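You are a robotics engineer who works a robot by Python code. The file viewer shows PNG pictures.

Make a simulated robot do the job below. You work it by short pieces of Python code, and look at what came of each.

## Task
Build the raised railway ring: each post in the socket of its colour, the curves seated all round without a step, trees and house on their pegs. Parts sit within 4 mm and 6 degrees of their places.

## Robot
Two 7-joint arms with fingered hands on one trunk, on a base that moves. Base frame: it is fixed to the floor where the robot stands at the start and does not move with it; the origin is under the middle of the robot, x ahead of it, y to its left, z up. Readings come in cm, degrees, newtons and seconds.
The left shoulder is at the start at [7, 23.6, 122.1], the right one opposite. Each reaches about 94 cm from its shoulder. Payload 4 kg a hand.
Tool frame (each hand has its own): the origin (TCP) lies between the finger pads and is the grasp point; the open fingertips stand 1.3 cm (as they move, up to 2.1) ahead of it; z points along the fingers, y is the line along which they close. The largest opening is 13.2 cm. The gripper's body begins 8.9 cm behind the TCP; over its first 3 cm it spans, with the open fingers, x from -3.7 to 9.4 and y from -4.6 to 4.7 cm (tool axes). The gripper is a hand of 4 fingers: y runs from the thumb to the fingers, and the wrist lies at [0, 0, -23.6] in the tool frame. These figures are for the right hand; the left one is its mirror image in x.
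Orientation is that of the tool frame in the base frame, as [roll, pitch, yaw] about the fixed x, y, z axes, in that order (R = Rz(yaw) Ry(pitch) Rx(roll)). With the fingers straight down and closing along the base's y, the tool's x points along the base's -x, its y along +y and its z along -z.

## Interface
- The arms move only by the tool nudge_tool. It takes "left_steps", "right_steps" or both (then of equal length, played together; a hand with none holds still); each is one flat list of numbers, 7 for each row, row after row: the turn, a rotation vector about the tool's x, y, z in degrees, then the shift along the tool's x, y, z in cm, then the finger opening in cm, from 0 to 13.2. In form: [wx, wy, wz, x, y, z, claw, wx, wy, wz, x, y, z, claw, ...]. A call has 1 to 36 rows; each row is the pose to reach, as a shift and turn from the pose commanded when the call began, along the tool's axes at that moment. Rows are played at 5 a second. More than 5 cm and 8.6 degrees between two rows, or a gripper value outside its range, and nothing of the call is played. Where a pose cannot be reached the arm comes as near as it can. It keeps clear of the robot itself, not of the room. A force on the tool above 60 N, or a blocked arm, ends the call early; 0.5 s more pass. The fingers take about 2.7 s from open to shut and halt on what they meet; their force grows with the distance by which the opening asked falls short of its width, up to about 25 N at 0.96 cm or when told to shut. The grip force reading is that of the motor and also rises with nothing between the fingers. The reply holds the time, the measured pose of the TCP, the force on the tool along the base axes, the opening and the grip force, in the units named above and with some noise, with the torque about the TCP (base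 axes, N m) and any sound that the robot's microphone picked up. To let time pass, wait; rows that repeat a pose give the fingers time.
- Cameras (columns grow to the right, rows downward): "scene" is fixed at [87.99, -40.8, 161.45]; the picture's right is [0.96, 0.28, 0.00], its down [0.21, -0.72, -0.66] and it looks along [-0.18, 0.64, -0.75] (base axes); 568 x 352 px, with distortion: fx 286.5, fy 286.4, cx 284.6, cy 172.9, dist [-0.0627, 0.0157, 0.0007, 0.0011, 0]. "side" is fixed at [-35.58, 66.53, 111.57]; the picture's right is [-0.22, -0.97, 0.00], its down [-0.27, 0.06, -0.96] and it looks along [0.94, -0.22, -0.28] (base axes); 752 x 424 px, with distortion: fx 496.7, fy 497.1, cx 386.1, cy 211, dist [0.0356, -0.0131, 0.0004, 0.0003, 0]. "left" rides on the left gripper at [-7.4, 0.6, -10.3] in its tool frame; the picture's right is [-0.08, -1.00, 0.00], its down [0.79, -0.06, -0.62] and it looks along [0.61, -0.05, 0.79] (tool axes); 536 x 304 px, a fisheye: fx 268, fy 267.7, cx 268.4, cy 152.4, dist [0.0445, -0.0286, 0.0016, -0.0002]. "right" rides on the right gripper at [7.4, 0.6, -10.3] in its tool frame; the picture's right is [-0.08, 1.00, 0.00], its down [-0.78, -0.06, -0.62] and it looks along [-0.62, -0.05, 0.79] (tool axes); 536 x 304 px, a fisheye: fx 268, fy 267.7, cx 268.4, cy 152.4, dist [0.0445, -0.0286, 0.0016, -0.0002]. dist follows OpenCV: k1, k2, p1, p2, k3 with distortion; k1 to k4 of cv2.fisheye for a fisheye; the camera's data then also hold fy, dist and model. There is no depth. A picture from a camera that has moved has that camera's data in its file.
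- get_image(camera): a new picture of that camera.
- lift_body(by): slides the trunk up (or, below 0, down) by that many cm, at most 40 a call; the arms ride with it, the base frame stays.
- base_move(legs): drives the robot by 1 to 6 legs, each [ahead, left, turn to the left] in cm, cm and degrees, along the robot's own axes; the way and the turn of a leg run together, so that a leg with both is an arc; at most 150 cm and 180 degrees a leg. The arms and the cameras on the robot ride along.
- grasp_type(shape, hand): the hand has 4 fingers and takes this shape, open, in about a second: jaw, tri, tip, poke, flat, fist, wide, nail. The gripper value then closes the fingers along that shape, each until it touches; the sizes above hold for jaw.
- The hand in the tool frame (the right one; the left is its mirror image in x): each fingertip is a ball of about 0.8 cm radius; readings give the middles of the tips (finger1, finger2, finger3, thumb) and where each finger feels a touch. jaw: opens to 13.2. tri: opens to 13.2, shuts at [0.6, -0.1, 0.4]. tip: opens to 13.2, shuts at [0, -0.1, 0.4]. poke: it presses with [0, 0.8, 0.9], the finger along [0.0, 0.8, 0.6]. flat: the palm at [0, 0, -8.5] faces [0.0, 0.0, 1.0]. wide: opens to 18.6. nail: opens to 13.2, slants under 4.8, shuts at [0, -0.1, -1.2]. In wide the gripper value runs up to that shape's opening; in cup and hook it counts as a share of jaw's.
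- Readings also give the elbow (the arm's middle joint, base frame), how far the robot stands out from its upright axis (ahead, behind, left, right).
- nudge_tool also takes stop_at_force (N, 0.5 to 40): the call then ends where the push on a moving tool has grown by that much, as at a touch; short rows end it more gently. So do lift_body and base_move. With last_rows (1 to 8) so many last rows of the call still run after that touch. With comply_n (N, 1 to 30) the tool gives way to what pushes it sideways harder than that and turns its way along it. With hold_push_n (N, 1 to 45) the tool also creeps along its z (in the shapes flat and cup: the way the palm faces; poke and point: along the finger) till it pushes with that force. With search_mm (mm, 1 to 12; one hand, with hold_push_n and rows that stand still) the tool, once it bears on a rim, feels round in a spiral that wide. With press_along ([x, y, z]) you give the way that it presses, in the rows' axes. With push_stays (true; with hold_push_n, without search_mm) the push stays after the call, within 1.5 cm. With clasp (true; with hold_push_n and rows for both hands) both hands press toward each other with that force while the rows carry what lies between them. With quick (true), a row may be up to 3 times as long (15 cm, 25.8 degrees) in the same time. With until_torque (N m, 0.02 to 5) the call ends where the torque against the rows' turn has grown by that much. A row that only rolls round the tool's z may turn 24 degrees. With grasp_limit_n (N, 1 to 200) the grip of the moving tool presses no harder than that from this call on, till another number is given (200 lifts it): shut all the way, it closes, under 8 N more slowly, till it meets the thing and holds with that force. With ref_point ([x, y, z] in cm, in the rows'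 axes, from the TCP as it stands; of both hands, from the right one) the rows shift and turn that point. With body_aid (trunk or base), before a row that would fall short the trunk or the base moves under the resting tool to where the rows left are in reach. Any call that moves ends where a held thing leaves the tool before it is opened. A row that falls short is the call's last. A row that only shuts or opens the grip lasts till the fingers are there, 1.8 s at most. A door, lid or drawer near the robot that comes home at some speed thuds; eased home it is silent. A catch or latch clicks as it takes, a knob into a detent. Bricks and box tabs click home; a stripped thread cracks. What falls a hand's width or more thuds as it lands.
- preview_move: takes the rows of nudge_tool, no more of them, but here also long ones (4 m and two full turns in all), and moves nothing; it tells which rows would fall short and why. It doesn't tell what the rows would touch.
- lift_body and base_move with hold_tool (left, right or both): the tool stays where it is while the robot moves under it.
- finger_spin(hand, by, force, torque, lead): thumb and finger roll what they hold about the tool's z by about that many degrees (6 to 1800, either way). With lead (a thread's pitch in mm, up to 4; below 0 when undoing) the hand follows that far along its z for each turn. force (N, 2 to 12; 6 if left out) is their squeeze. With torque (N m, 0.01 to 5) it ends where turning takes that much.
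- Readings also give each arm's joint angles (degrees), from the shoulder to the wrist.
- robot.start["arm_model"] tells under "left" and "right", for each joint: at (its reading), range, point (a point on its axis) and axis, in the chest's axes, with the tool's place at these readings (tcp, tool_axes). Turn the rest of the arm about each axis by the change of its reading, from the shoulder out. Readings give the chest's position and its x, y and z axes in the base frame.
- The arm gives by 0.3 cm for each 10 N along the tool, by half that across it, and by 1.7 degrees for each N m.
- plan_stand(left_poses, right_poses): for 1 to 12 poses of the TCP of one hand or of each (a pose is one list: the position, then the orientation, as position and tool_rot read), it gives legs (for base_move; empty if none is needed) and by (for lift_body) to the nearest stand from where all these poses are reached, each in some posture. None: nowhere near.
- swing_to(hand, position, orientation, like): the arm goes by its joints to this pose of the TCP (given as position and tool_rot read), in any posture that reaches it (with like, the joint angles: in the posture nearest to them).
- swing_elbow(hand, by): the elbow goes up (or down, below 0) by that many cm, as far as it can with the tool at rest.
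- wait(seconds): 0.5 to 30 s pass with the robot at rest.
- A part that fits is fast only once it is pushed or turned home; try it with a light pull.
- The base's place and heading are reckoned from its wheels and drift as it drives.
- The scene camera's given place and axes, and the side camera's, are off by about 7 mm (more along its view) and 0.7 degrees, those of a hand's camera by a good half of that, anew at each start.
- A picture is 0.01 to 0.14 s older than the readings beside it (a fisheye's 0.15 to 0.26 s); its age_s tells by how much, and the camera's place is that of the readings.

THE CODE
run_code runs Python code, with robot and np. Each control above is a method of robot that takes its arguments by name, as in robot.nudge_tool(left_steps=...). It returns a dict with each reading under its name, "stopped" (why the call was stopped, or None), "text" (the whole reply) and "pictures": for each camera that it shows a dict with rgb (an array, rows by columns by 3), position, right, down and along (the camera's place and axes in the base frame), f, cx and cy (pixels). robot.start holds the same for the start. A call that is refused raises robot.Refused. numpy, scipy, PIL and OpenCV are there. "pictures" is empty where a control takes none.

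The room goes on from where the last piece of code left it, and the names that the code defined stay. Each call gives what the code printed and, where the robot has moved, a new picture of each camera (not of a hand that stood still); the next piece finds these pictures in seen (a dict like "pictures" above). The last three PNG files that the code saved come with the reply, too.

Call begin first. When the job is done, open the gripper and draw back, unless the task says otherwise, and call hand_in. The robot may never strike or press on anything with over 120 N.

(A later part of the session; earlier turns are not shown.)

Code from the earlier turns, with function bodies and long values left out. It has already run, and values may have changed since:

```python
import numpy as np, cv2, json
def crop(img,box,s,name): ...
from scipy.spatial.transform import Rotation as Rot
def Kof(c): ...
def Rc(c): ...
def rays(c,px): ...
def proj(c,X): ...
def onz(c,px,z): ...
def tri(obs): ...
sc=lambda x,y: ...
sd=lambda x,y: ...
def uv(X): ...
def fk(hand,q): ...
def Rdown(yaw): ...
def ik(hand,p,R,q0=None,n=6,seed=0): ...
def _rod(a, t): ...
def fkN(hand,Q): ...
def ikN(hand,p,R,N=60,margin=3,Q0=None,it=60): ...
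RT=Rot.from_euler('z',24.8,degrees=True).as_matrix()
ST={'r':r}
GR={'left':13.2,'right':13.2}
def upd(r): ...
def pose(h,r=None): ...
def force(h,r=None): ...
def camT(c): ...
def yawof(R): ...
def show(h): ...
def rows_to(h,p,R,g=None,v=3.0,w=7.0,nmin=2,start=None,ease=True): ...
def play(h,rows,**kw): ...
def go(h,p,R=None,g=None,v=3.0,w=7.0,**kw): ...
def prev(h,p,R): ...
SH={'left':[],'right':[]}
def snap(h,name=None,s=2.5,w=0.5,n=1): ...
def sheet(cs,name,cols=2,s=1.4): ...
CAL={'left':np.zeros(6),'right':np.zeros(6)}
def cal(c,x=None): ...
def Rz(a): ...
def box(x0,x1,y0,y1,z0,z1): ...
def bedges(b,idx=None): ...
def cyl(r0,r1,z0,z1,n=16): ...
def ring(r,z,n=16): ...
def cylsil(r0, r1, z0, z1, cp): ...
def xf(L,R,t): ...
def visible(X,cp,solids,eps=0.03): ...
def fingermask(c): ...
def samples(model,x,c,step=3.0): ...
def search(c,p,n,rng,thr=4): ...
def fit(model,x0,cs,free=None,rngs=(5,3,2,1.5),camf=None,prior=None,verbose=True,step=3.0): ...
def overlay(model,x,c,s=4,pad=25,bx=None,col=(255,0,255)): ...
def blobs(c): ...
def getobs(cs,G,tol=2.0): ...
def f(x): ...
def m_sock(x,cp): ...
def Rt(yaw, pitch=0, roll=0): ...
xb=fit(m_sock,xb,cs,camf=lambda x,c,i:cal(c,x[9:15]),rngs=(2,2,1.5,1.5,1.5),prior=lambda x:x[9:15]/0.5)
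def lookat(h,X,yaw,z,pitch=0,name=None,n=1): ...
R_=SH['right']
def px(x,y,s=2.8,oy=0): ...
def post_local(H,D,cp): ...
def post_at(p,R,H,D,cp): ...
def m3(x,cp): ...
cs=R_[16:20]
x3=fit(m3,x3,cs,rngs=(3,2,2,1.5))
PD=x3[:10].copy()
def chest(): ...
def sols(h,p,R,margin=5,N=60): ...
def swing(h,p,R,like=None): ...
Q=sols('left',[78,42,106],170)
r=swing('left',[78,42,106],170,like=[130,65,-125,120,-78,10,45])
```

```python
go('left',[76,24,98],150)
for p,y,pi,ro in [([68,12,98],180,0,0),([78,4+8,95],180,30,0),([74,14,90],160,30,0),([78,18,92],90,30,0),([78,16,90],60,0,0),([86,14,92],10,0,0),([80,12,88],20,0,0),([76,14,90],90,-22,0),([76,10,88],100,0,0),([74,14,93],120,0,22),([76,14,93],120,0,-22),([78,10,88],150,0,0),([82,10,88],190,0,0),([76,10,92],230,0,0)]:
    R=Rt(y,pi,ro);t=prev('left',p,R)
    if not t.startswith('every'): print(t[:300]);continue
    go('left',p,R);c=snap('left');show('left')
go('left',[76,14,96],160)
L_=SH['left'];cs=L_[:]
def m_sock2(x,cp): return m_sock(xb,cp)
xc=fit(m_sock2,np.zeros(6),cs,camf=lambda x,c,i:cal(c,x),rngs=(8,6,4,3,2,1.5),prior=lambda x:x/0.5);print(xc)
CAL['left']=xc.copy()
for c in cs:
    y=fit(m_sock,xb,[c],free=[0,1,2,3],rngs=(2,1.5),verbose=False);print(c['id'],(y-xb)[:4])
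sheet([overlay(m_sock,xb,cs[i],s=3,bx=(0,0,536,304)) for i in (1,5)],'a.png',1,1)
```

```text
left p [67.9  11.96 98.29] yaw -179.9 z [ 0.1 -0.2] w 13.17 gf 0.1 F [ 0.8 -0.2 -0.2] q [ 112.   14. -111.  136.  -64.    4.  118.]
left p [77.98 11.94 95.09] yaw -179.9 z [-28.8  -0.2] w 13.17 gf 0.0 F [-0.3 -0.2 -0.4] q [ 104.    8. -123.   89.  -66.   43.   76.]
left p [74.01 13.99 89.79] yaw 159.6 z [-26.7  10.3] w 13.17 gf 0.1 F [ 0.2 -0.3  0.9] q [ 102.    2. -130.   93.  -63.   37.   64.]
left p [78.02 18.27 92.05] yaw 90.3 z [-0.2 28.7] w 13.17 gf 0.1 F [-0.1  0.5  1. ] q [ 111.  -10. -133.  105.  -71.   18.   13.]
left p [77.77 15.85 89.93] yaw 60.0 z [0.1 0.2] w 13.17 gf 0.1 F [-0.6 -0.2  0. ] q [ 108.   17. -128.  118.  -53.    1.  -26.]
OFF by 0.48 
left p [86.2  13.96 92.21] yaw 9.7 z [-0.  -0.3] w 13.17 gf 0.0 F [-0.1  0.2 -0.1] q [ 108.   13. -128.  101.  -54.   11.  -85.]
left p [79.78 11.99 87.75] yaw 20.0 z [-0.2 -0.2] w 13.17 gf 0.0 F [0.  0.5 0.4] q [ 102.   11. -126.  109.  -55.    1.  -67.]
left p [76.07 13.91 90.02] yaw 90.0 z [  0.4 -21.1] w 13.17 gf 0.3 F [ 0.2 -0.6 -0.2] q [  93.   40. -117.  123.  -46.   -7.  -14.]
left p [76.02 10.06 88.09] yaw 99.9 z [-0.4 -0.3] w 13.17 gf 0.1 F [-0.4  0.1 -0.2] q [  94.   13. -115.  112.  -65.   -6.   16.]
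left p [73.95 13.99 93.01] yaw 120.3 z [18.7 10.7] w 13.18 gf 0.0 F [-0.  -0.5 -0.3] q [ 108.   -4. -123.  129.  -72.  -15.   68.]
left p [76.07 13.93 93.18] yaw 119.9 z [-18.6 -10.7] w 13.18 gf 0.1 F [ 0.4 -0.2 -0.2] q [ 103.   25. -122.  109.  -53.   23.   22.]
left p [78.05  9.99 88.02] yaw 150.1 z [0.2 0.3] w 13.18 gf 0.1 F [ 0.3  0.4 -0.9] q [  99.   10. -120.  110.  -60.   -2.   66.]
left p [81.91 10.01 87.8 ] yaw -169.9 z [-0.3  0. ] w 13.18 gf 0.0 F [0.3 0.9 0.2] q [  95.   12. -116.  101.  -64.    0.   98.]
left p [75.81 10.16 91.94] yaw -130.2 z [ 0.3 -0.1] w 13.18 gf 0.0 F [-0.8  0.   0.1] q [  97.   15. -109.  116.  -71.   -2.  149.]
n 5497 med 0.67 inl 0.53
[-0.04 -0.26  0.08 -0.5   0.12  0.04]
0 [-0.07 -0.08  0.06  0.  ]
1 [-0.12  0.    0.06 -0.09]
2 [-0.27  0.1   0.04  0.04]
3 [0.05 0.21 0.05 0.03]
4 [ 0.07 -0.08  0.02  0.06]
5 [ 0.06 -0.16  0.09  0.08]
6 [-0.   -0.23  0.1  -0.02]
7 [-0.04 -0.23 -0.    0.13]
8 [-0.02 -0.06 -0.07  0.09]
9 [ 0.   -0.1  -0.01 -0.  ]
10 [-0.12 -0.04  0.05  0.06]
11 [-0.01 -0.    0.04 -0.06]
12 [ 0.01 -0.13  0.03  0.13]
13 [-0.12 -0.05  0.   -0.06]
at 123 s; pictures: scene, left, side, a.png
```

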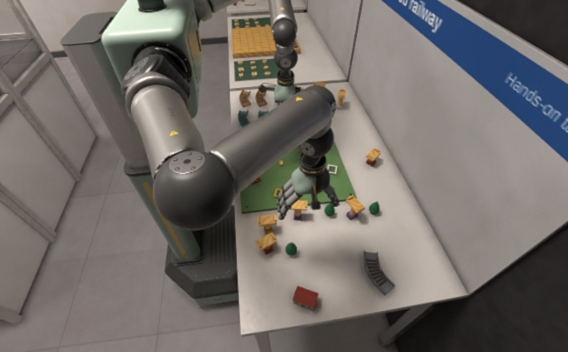

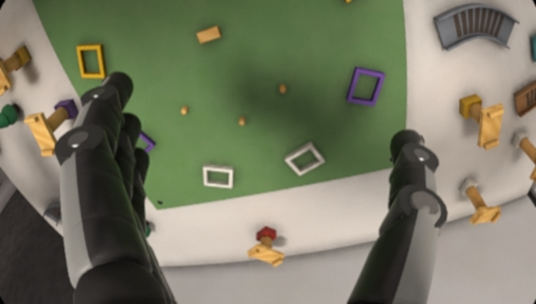

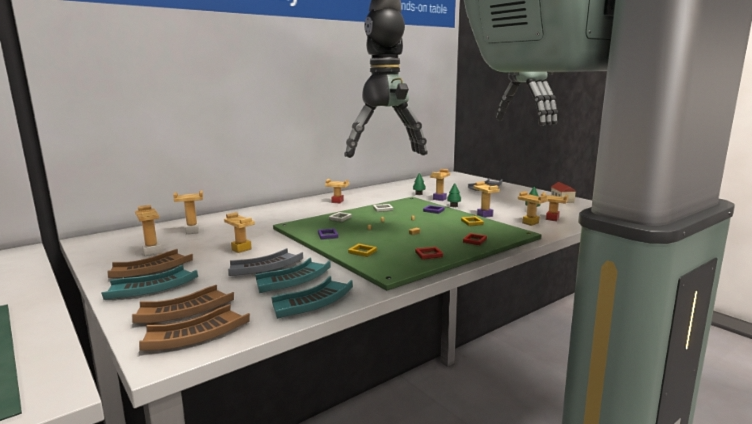

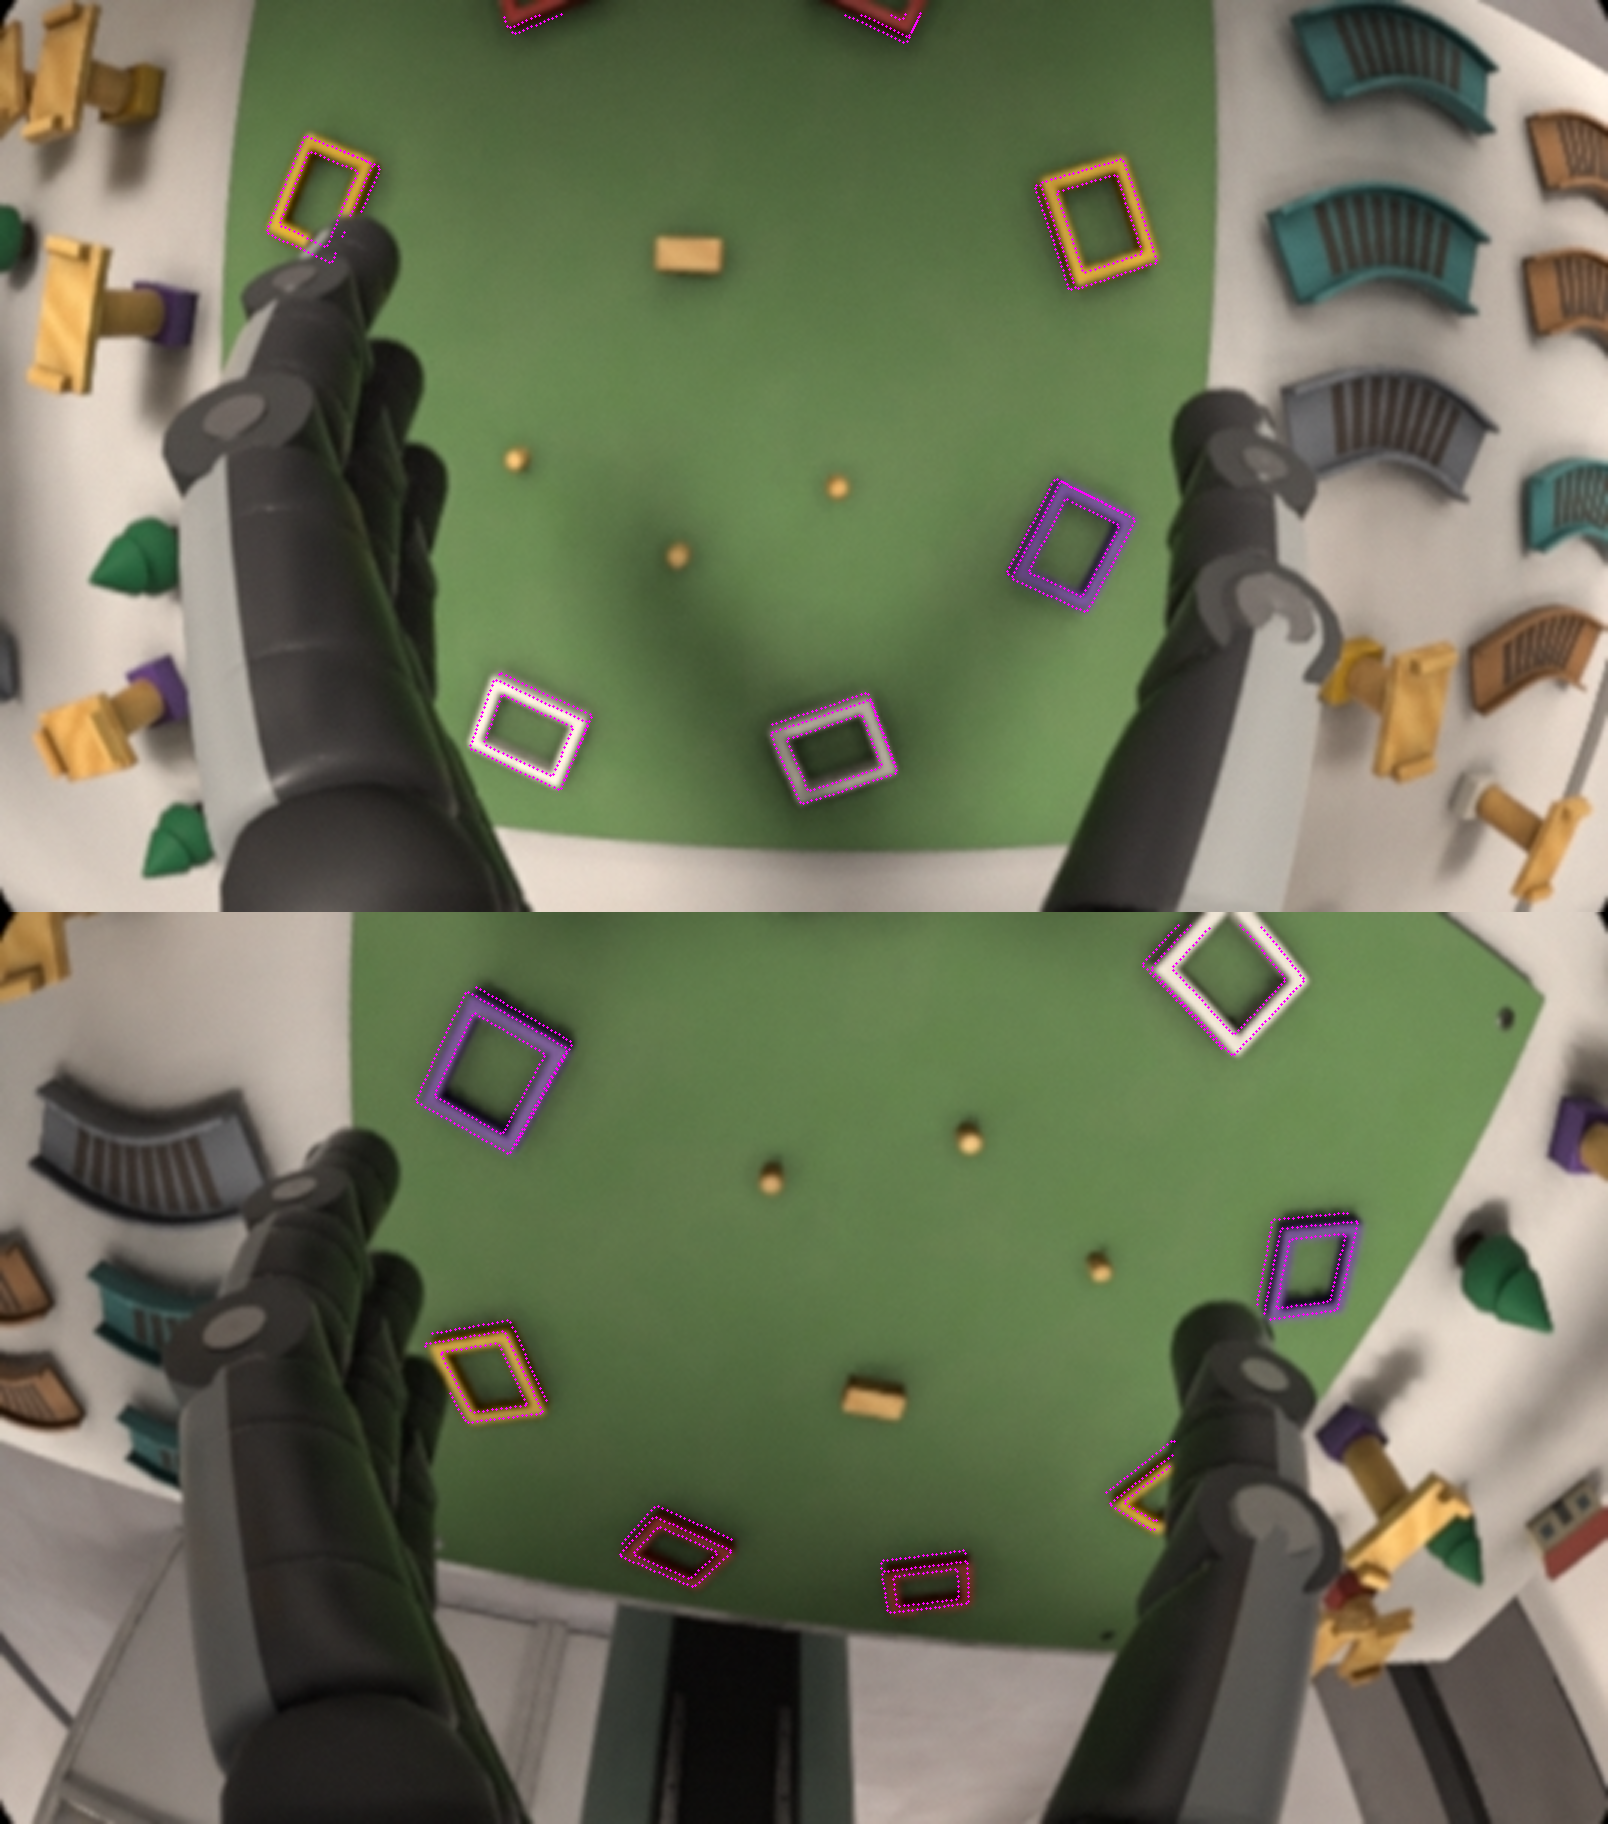

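```python
xl=xb.copy();xl[9:15]=CAL['left']
xl=fit(m_sock,xl,L_[:14],free=[0,1,2,3,9,10,11,12,13,14],camf=lambda x,c,i:cal(c,x[9:15]),rngs=(3,2,2,1.5),prior=lambda x:x[9:15]/0.5);print(xl)
CAL['left']=xl[9:15].copy()
go('left',[72,34,94],180)
i0=len(L_)
lookat('left',[70,37,77],180,86)
lookat('left',[70,37,77],95,86)
lookat('left',[70,54,77],180,86)
lookat('left',[68,54,77],90,86)
sheet(L_[i0:i0+2],'a.png',1,2.8);sheet(L_[i0+2:],'b.png',1,2.8)
```

```text
n 5509 med 0.47 inl 0.70
[77.64  7.99 77.59  0.68 16.94  3.75  4.33  0.52  0.7   0.1   0.06 -0.19 -0.4  -0.27  0.14]
14 left p [62.01 36.6  86.01] yaw 179.8 z [-0.3  0.2] w 13.18 gf 0.0 F [ 0.5  0.1 -0.7] q [  88.   70. -124.  142.  -67.  -28.   65.]
15 left p [68.71 44.39 85.81] yaw 95.2 z [ 0.1 -0.4] w 13.18 gf 0.0 F [-0.  -0.1 -0.2] q [  95.   79. -123.  128.  -66.  -16.  -41.]
16 left p [62.31 53.4  86.16] yaw -180.0 z [0.  0.1] w 13.18 gf 0.0 F [0.3 0.4 0.1] q [  95.  101. -121.  126.  -69.  -16.   22.]
17 left p [67.4  61.91 86.01] yaw 90.2 z [-0.2 -0.1] w 13.18 gf 0.0 F [ 0.2 -0.5 -0.7] q [  90.   96. -113.  108.  -68.   -7.  -80.]
at 141 s; pictures: scene, left, side, a.png, b.png
```

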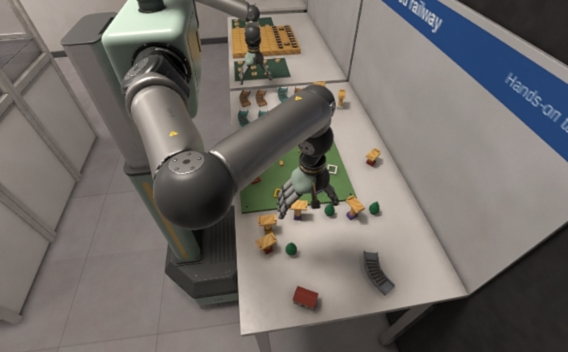

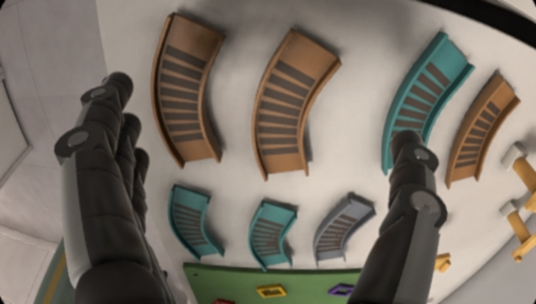

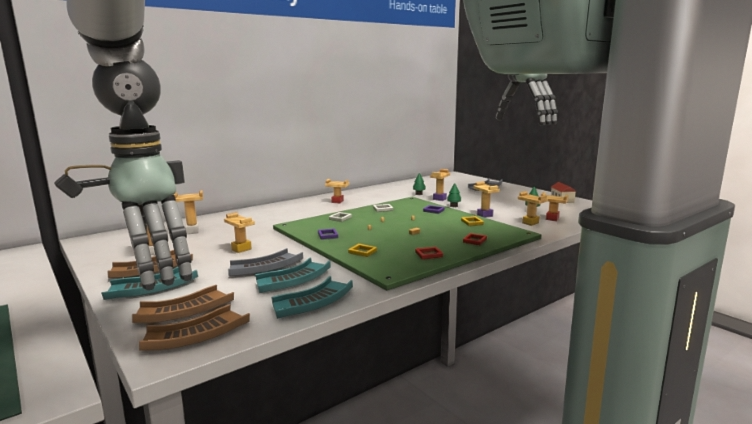

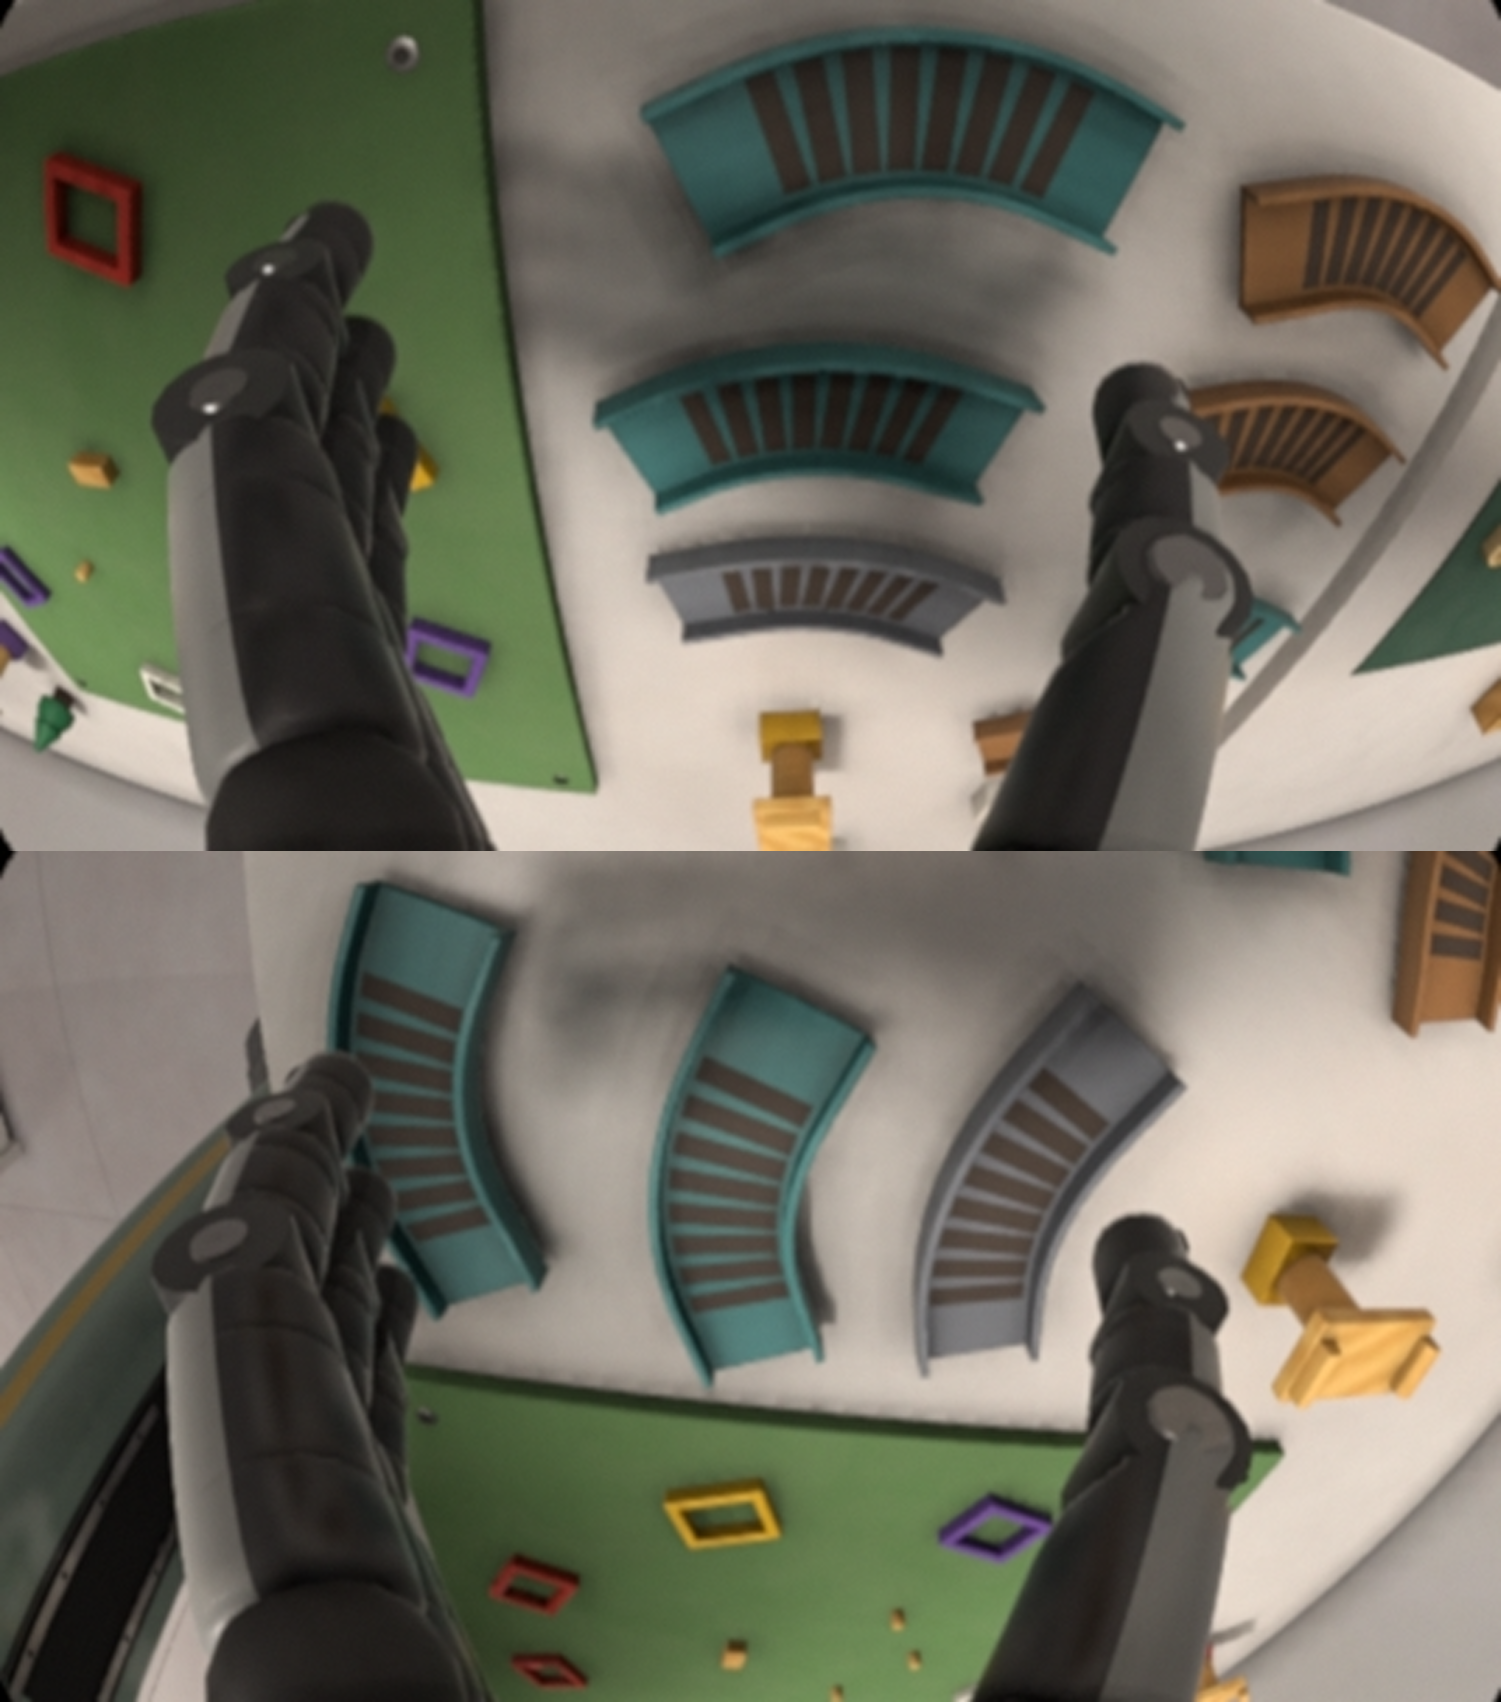

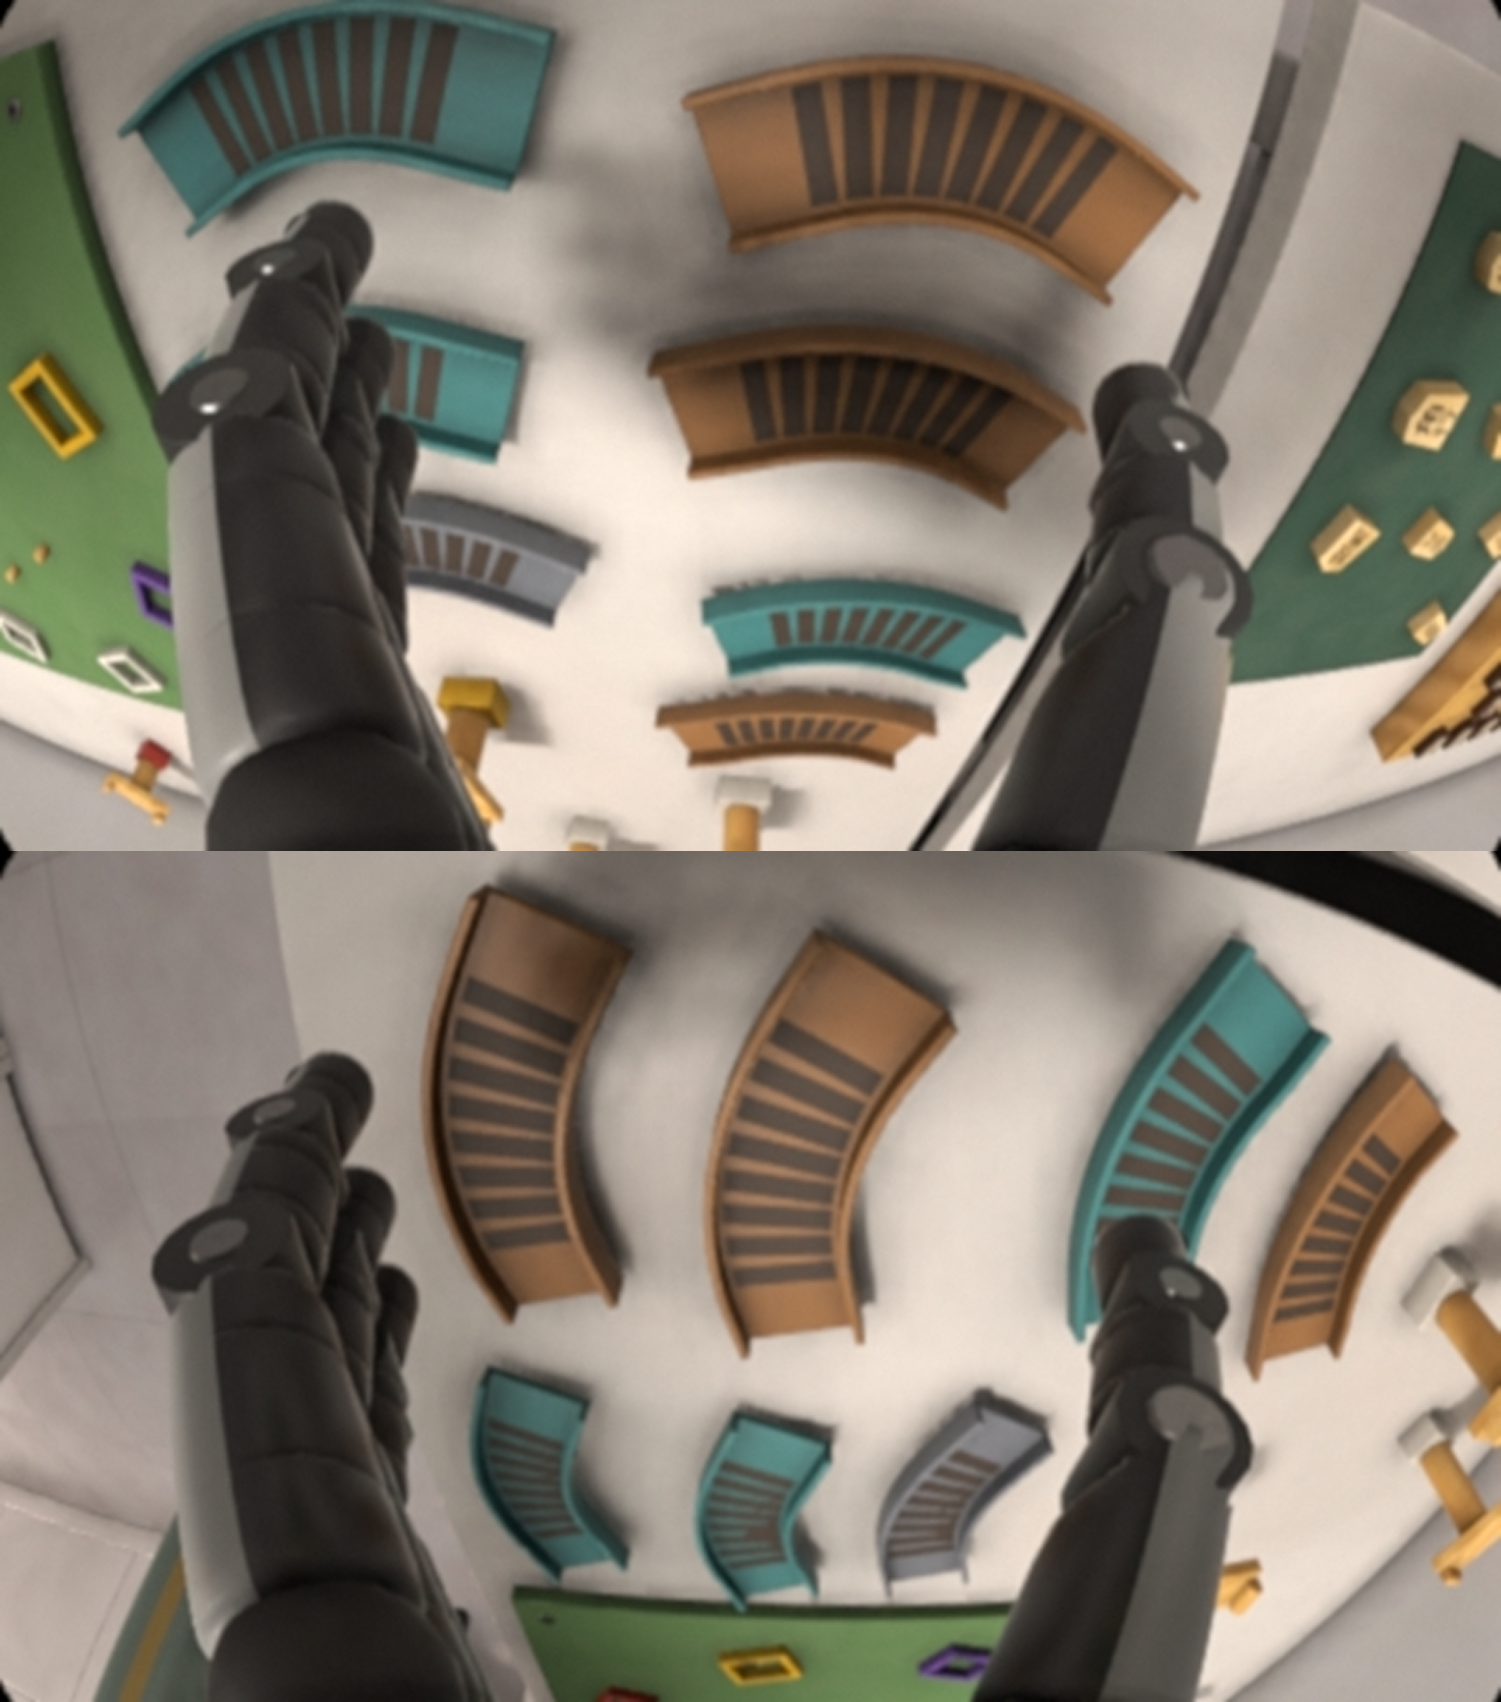

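```python
i0=len(L_)
go('left',[66,58,90],150)
R=Rt(180,-25)
for p,R in [([57,54,83],Rt(180,-22)),([56,37,83],Rt(180,-15))]:
    t=prev('left',p,R);print(t[:300])
    if t.startswith('every'): go('left',p,R);c=snap('left',n=3);show('left')
go('left',[66,45,98],180)
sd_=snap('side',n=6)
crop(sd_['rgb'],(95,240,365,360),6,'b.png')
sheet(L_[i0:],'a.png',1,2.8)
```

```text
every row is in reach
left fingertips at the last pose, as now bent (base frame): [[30.6, 65.3, 81.8], [32.5, 66.2, 82.6], [34.4, 67.1, 83.5], [26.1, 79.8, 82.8]]
left p [57.01 53.83 83.19] yaw -179.8 z [21.6  0.3] w 13.18 gf 0.1 F [ 0.1 -0.4  0.5] q [  93.  132. -136.  132.  -32.  -23.  -20.]
left hand would fall short: row 3, 4 (row 3: joint 3, 4 at its end (1 is at the shoulder); short by 1.1 cm and 0.0 degrees; the last pose is in reach with the trunk moved by 5.0 cm; with body_aid the robot looks for a place from which the rows are in reach)
left fingertips at the last pose, as now b
at 152 s; pictures: scene, left, side, b.png, a.png
```

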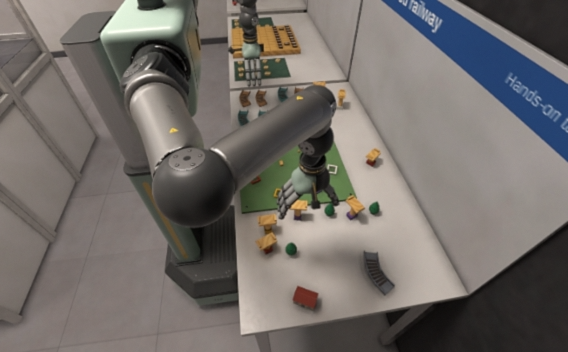

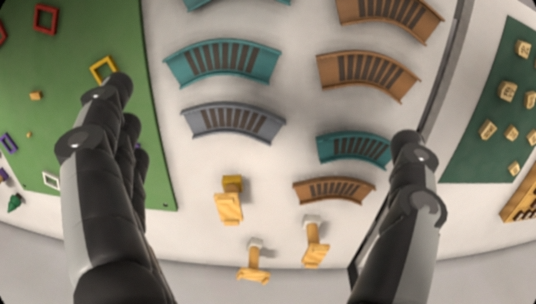

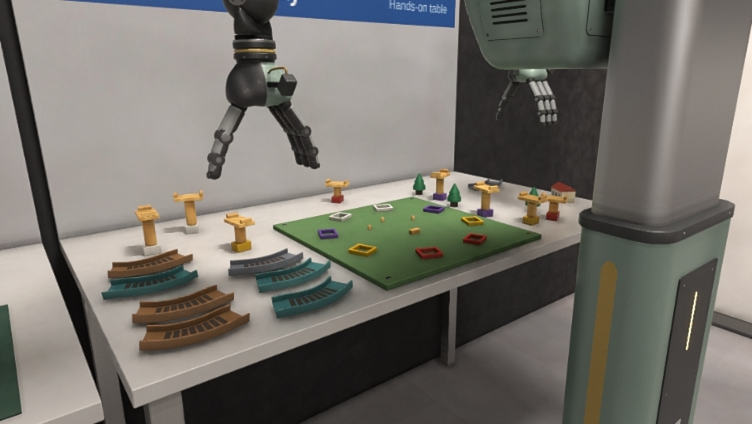

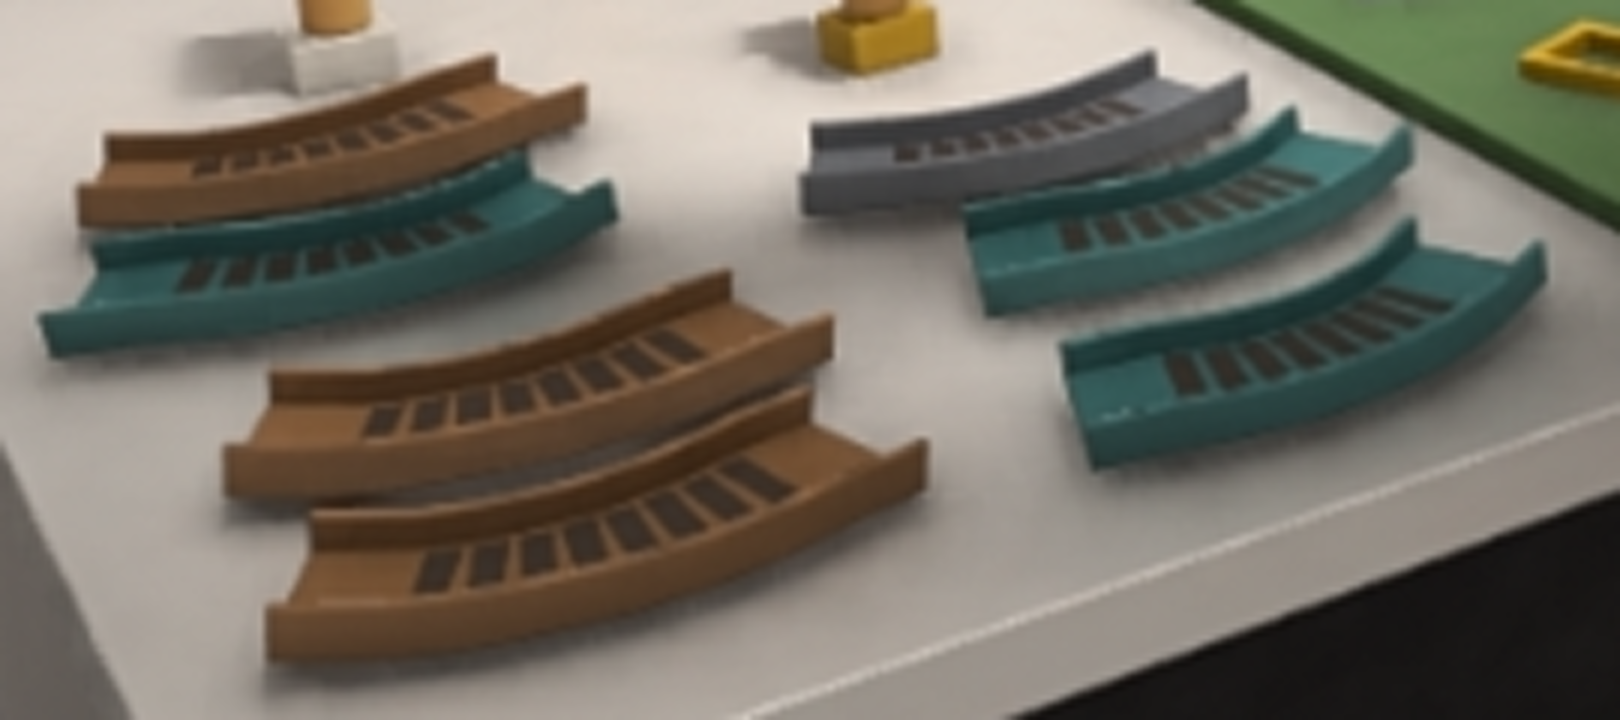

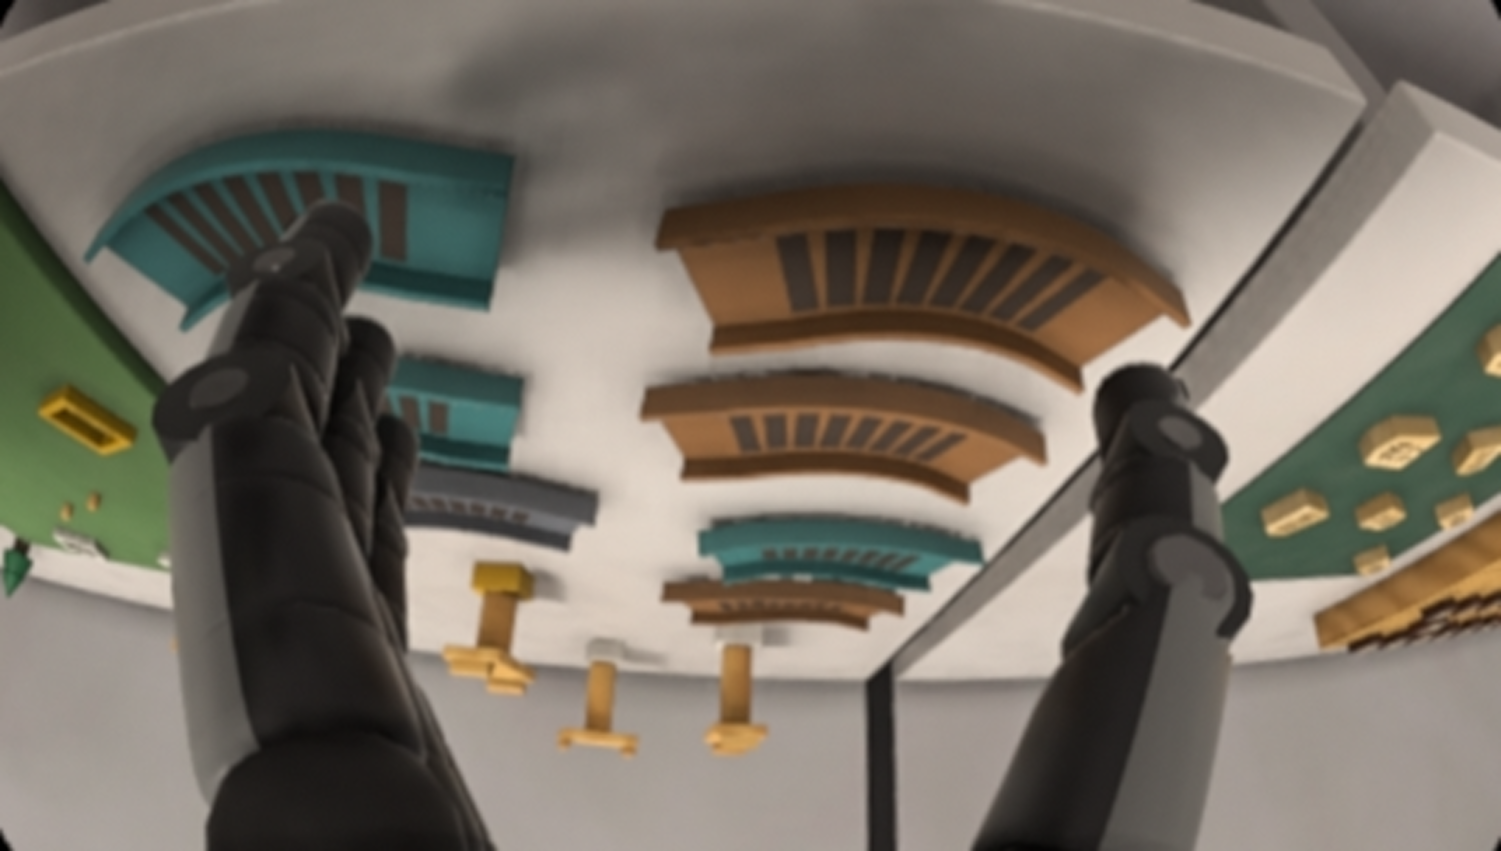

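```python
def grip(h,g,n=2,**kw):
    return play(h,[[0,0,0,0,0,0,g]]*n,**kw)
def touch(h,dz,F=3,step=0.1,**kw):
    p,R=pose(h);d=R.T@np.array([0,0,-1.]);n=int(np.ceil(dz/step))
    return play(h,[[0,0,0]+list(d*dz*(i+1)/n)+[GR[h]] for i in range(n)],stop_at_force=F,**kw)
for h,y,park in [('left',90,([70,42,98],150)),('right',90,None)]:
    go(h,[79.5,8,96],y,g=3.5);go(h,[79.5,8,80.2],y);upd(robot.wait(seconds=0.5));show(h);print(ST['r'][h+'_fingertips'])
    c=snap(h,h+'.png',w=0)
    r=touch(h,2.4,F=3);show(h);upd(robot.wait(seconds=1));show(h);print(ST['r']['text'][:900])
    go(h,[79.5,8,92],y)
    if park: go(h,*park)
```

```text
OFF by 15.27 time: 155.0
left_position: [58.22, 51.57, 96.82]
left_tool_rot: [180.0, 0.2, -30.4]
left_force: [-0.2, -0.4, -0.5]
left_moment: [0.0, -0.01, 0.02]
left_width: 3.45
left_grip_force: 0.0
left_shape: jaw
left_fingertips: [[-2.32, 2.55, 0.54], [0.0, 2.54, 0.53], [2.26, 2.54, 0.48], [-0.07, -2.69, 0.41]]
OFF by 22.41 time: 155.6
left_position: [58.41, 51.5, 96.79]
left_tool_rot: [179.7, -0.2, -30.9]
left_force: [-0.1, -0.8, 0.3]
left_moment: [-0.03, 0.0, 0.02]
left_width: 3.45
left_grip_force: 0.1
left_shape: jaw
left_fingertips: [[-2.32, 2.55, 0.54], [0.0, 2.54, 0.53], [2.26, 2.54, 0.48], [-0.07, -2.69, 0.41]]

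left p [74.62 22.23 96.79] yaw 124.3 z [-0.1 -0.3] w 3.45 gf 0.0 F [ 1.2 -0.2  0. ] q [-66. 146.  58. 132. -63.   3.  37.]
[[-2.32, 2.55, 0.54], [0.0, 2.54, 0.53], [2.26, 2.54, 0.48], [-0.07, -2.69, 0.41]]
left p [74.35 22.55 95.85] yaw 124.3 z [ 0.3 -0.9] w 3.45 gf 0.0 F [ 0.7  0.5 -0.5] q [-66. 146.  56. 132. -62.   1.  36.]
left p [74.37 22.55 95.85] yaw 124.3 z [ 0.3 -0.9] w 3.45 gf 0.1 F [-0.4  0.2  0.3] q [-66. 146.  56. 132. -62.   1.  36.]
time: 159.1
left_position: [58.05, 51.66, 95.85]
left_tool_rot: [179.7, -0.9, -30.9]
left_force: [-0.4, 0.0, 0.3]
left_mean force: [0.26, 0.05, -0.24]
left_moment: [-0.04, -0.02, -0.01]
left_width: 3.45
left_grip_force: 0.1
left_shape: jaw
left_fingertips: [[-2.32, 2.55, 0.54], [0.0, 2.54, 0.53], [2.26, 2.54, 0.48], [-0.07, -2.69, 0.41]]
left_joint angles: [-66.3, 146.2, 56.3, 132.2, -61.6, 1.4, 36.4]
left_elbow: [44.29, 73.42, 140.36]
right_position: [81.63, 4.75, 99.85]
right_tool_rot: [-179.8, 0.3, -65.6]
right_force: [-0.3, -0.1, 0.2]
right_mean force: [-0.28, -0.06, 0.02]
right_moment: [0.01, -0.03, -0.01]
right_width: 13.2
right_grip_force: 0.1
right_shape: jaw
right_fingertips: [[2.33, 7.4, 0.47], [-0.01, 7.39, 0.57], [-2.3, 7.36, 0.44], [0.01, -7.43, 0.43]]
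right_joint angles: [118.3, 75.2, -119.1, 127.2, -84.0, 4.6, -38.2]
right_elbow: [70.75, -21.72, 134.01]
trunk travel left (
OFF by 15.76 time: 159.5
left_position: [58.05, 51.46, 95.83]
left_tool_rot: [179.7, -0.8, -31.3]
left_force: [1.0, -0.1, -0.5]
left_moment: [0.03, -0.02, -0.05]
left_width: 3.45
left_grip_force: 0.1
left_shape: jaw
left_fingertips: [[-2.32, 2.55, 0.54], [0.0, 2.54, 0.53], [2.26, 2.54, 0.48], [-0.07, -2.69, 0.41
OFF by 0.57 
right p [79.46  7.8  80.17] yaw 90.0 z [ 0.  -0.1] w 3.37 gf 0.1 F [-0.2 -0.4 -0.6] q [  87.    4. -122.   95.  -58.   -5.    1.]
[[2.28, 2.45, 0.6], [-0.01, 2.5, 0.6], [-2.35, 2.48, 0.6], [-0.11, -2.7, 0.44]]
STOPPED: stopped in row 18 (right hand): the force on the tool changed by as much as was asked; the commanded pose now lies on the row's line, as far along as the tool got
right p [79.68  7.92 78.67] yaw 90.0 z [ 0.  -0.1] w 3.37 gf 0.0 F [0.3 0.9 0.1] q [  86.    4. -123.   93.  -57.   -6.   -1.]
right p [79.68  7.91 78.67] yaw 90.0 z [ 0.  -0.1] w 3.37 gf 0.3 F [0.1 0.7 1. ] q [  86.    4. -123.   93.  -57.   -6.   -1.]
time: 174.2
left_position: [46.3, 67.92, 97.86]
left_tool_rot: [179.7, -0.2, -5.6]
left_force: [0.1, 0.2, 1.1]
left_mean force: [-0.07, 0.05, 0.13]
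left_moment: [-0.02, -0.02, 0.0]
left_width: 3.45
left_grip_force: 0.1
left_shape: jaw
left_fingertips: [[-2.32, 2.55, 0.54], [0.0, 2.54, 0.53], [2.26, 2.54, 0.48], [-0.07, -2.69, 0.41]]
left_joint angles: [-40.3, 109.7, 30.6, 137.1, -71.1, 2.0, 27.5]
left_elbow: [21.61, 79.05, 138.4]
right_position: [69.01, 40.6, 78.67]
right_tool_rot: [-180.0, -0.1, -65.2]
right_force: [-0.2, 0.7, 1.0]
right_mean force: [0.12, -0.08, -0.02]
right_moment: [0.01, 0.0, 0.0]
right_width: 3.37
right_grip_force: 0.3
right_shape: jaw
right_fingertips: [[2.31, 2.48, 0.46], [-0.07, 2.51, 0.43], [-2.24, 2.41, 0.46], [-0.11, -2.7, 0.44]]
right_joint angles: [85.7, 3.8, -123.0, 92.6, -56.9, -5.9, -0.8]
right_elbow: [77.72, 18.57, 125.79]
trunk travel left (down, up): [
at 176 s; pictures: scene, right, left, side, left.png, right.png
```

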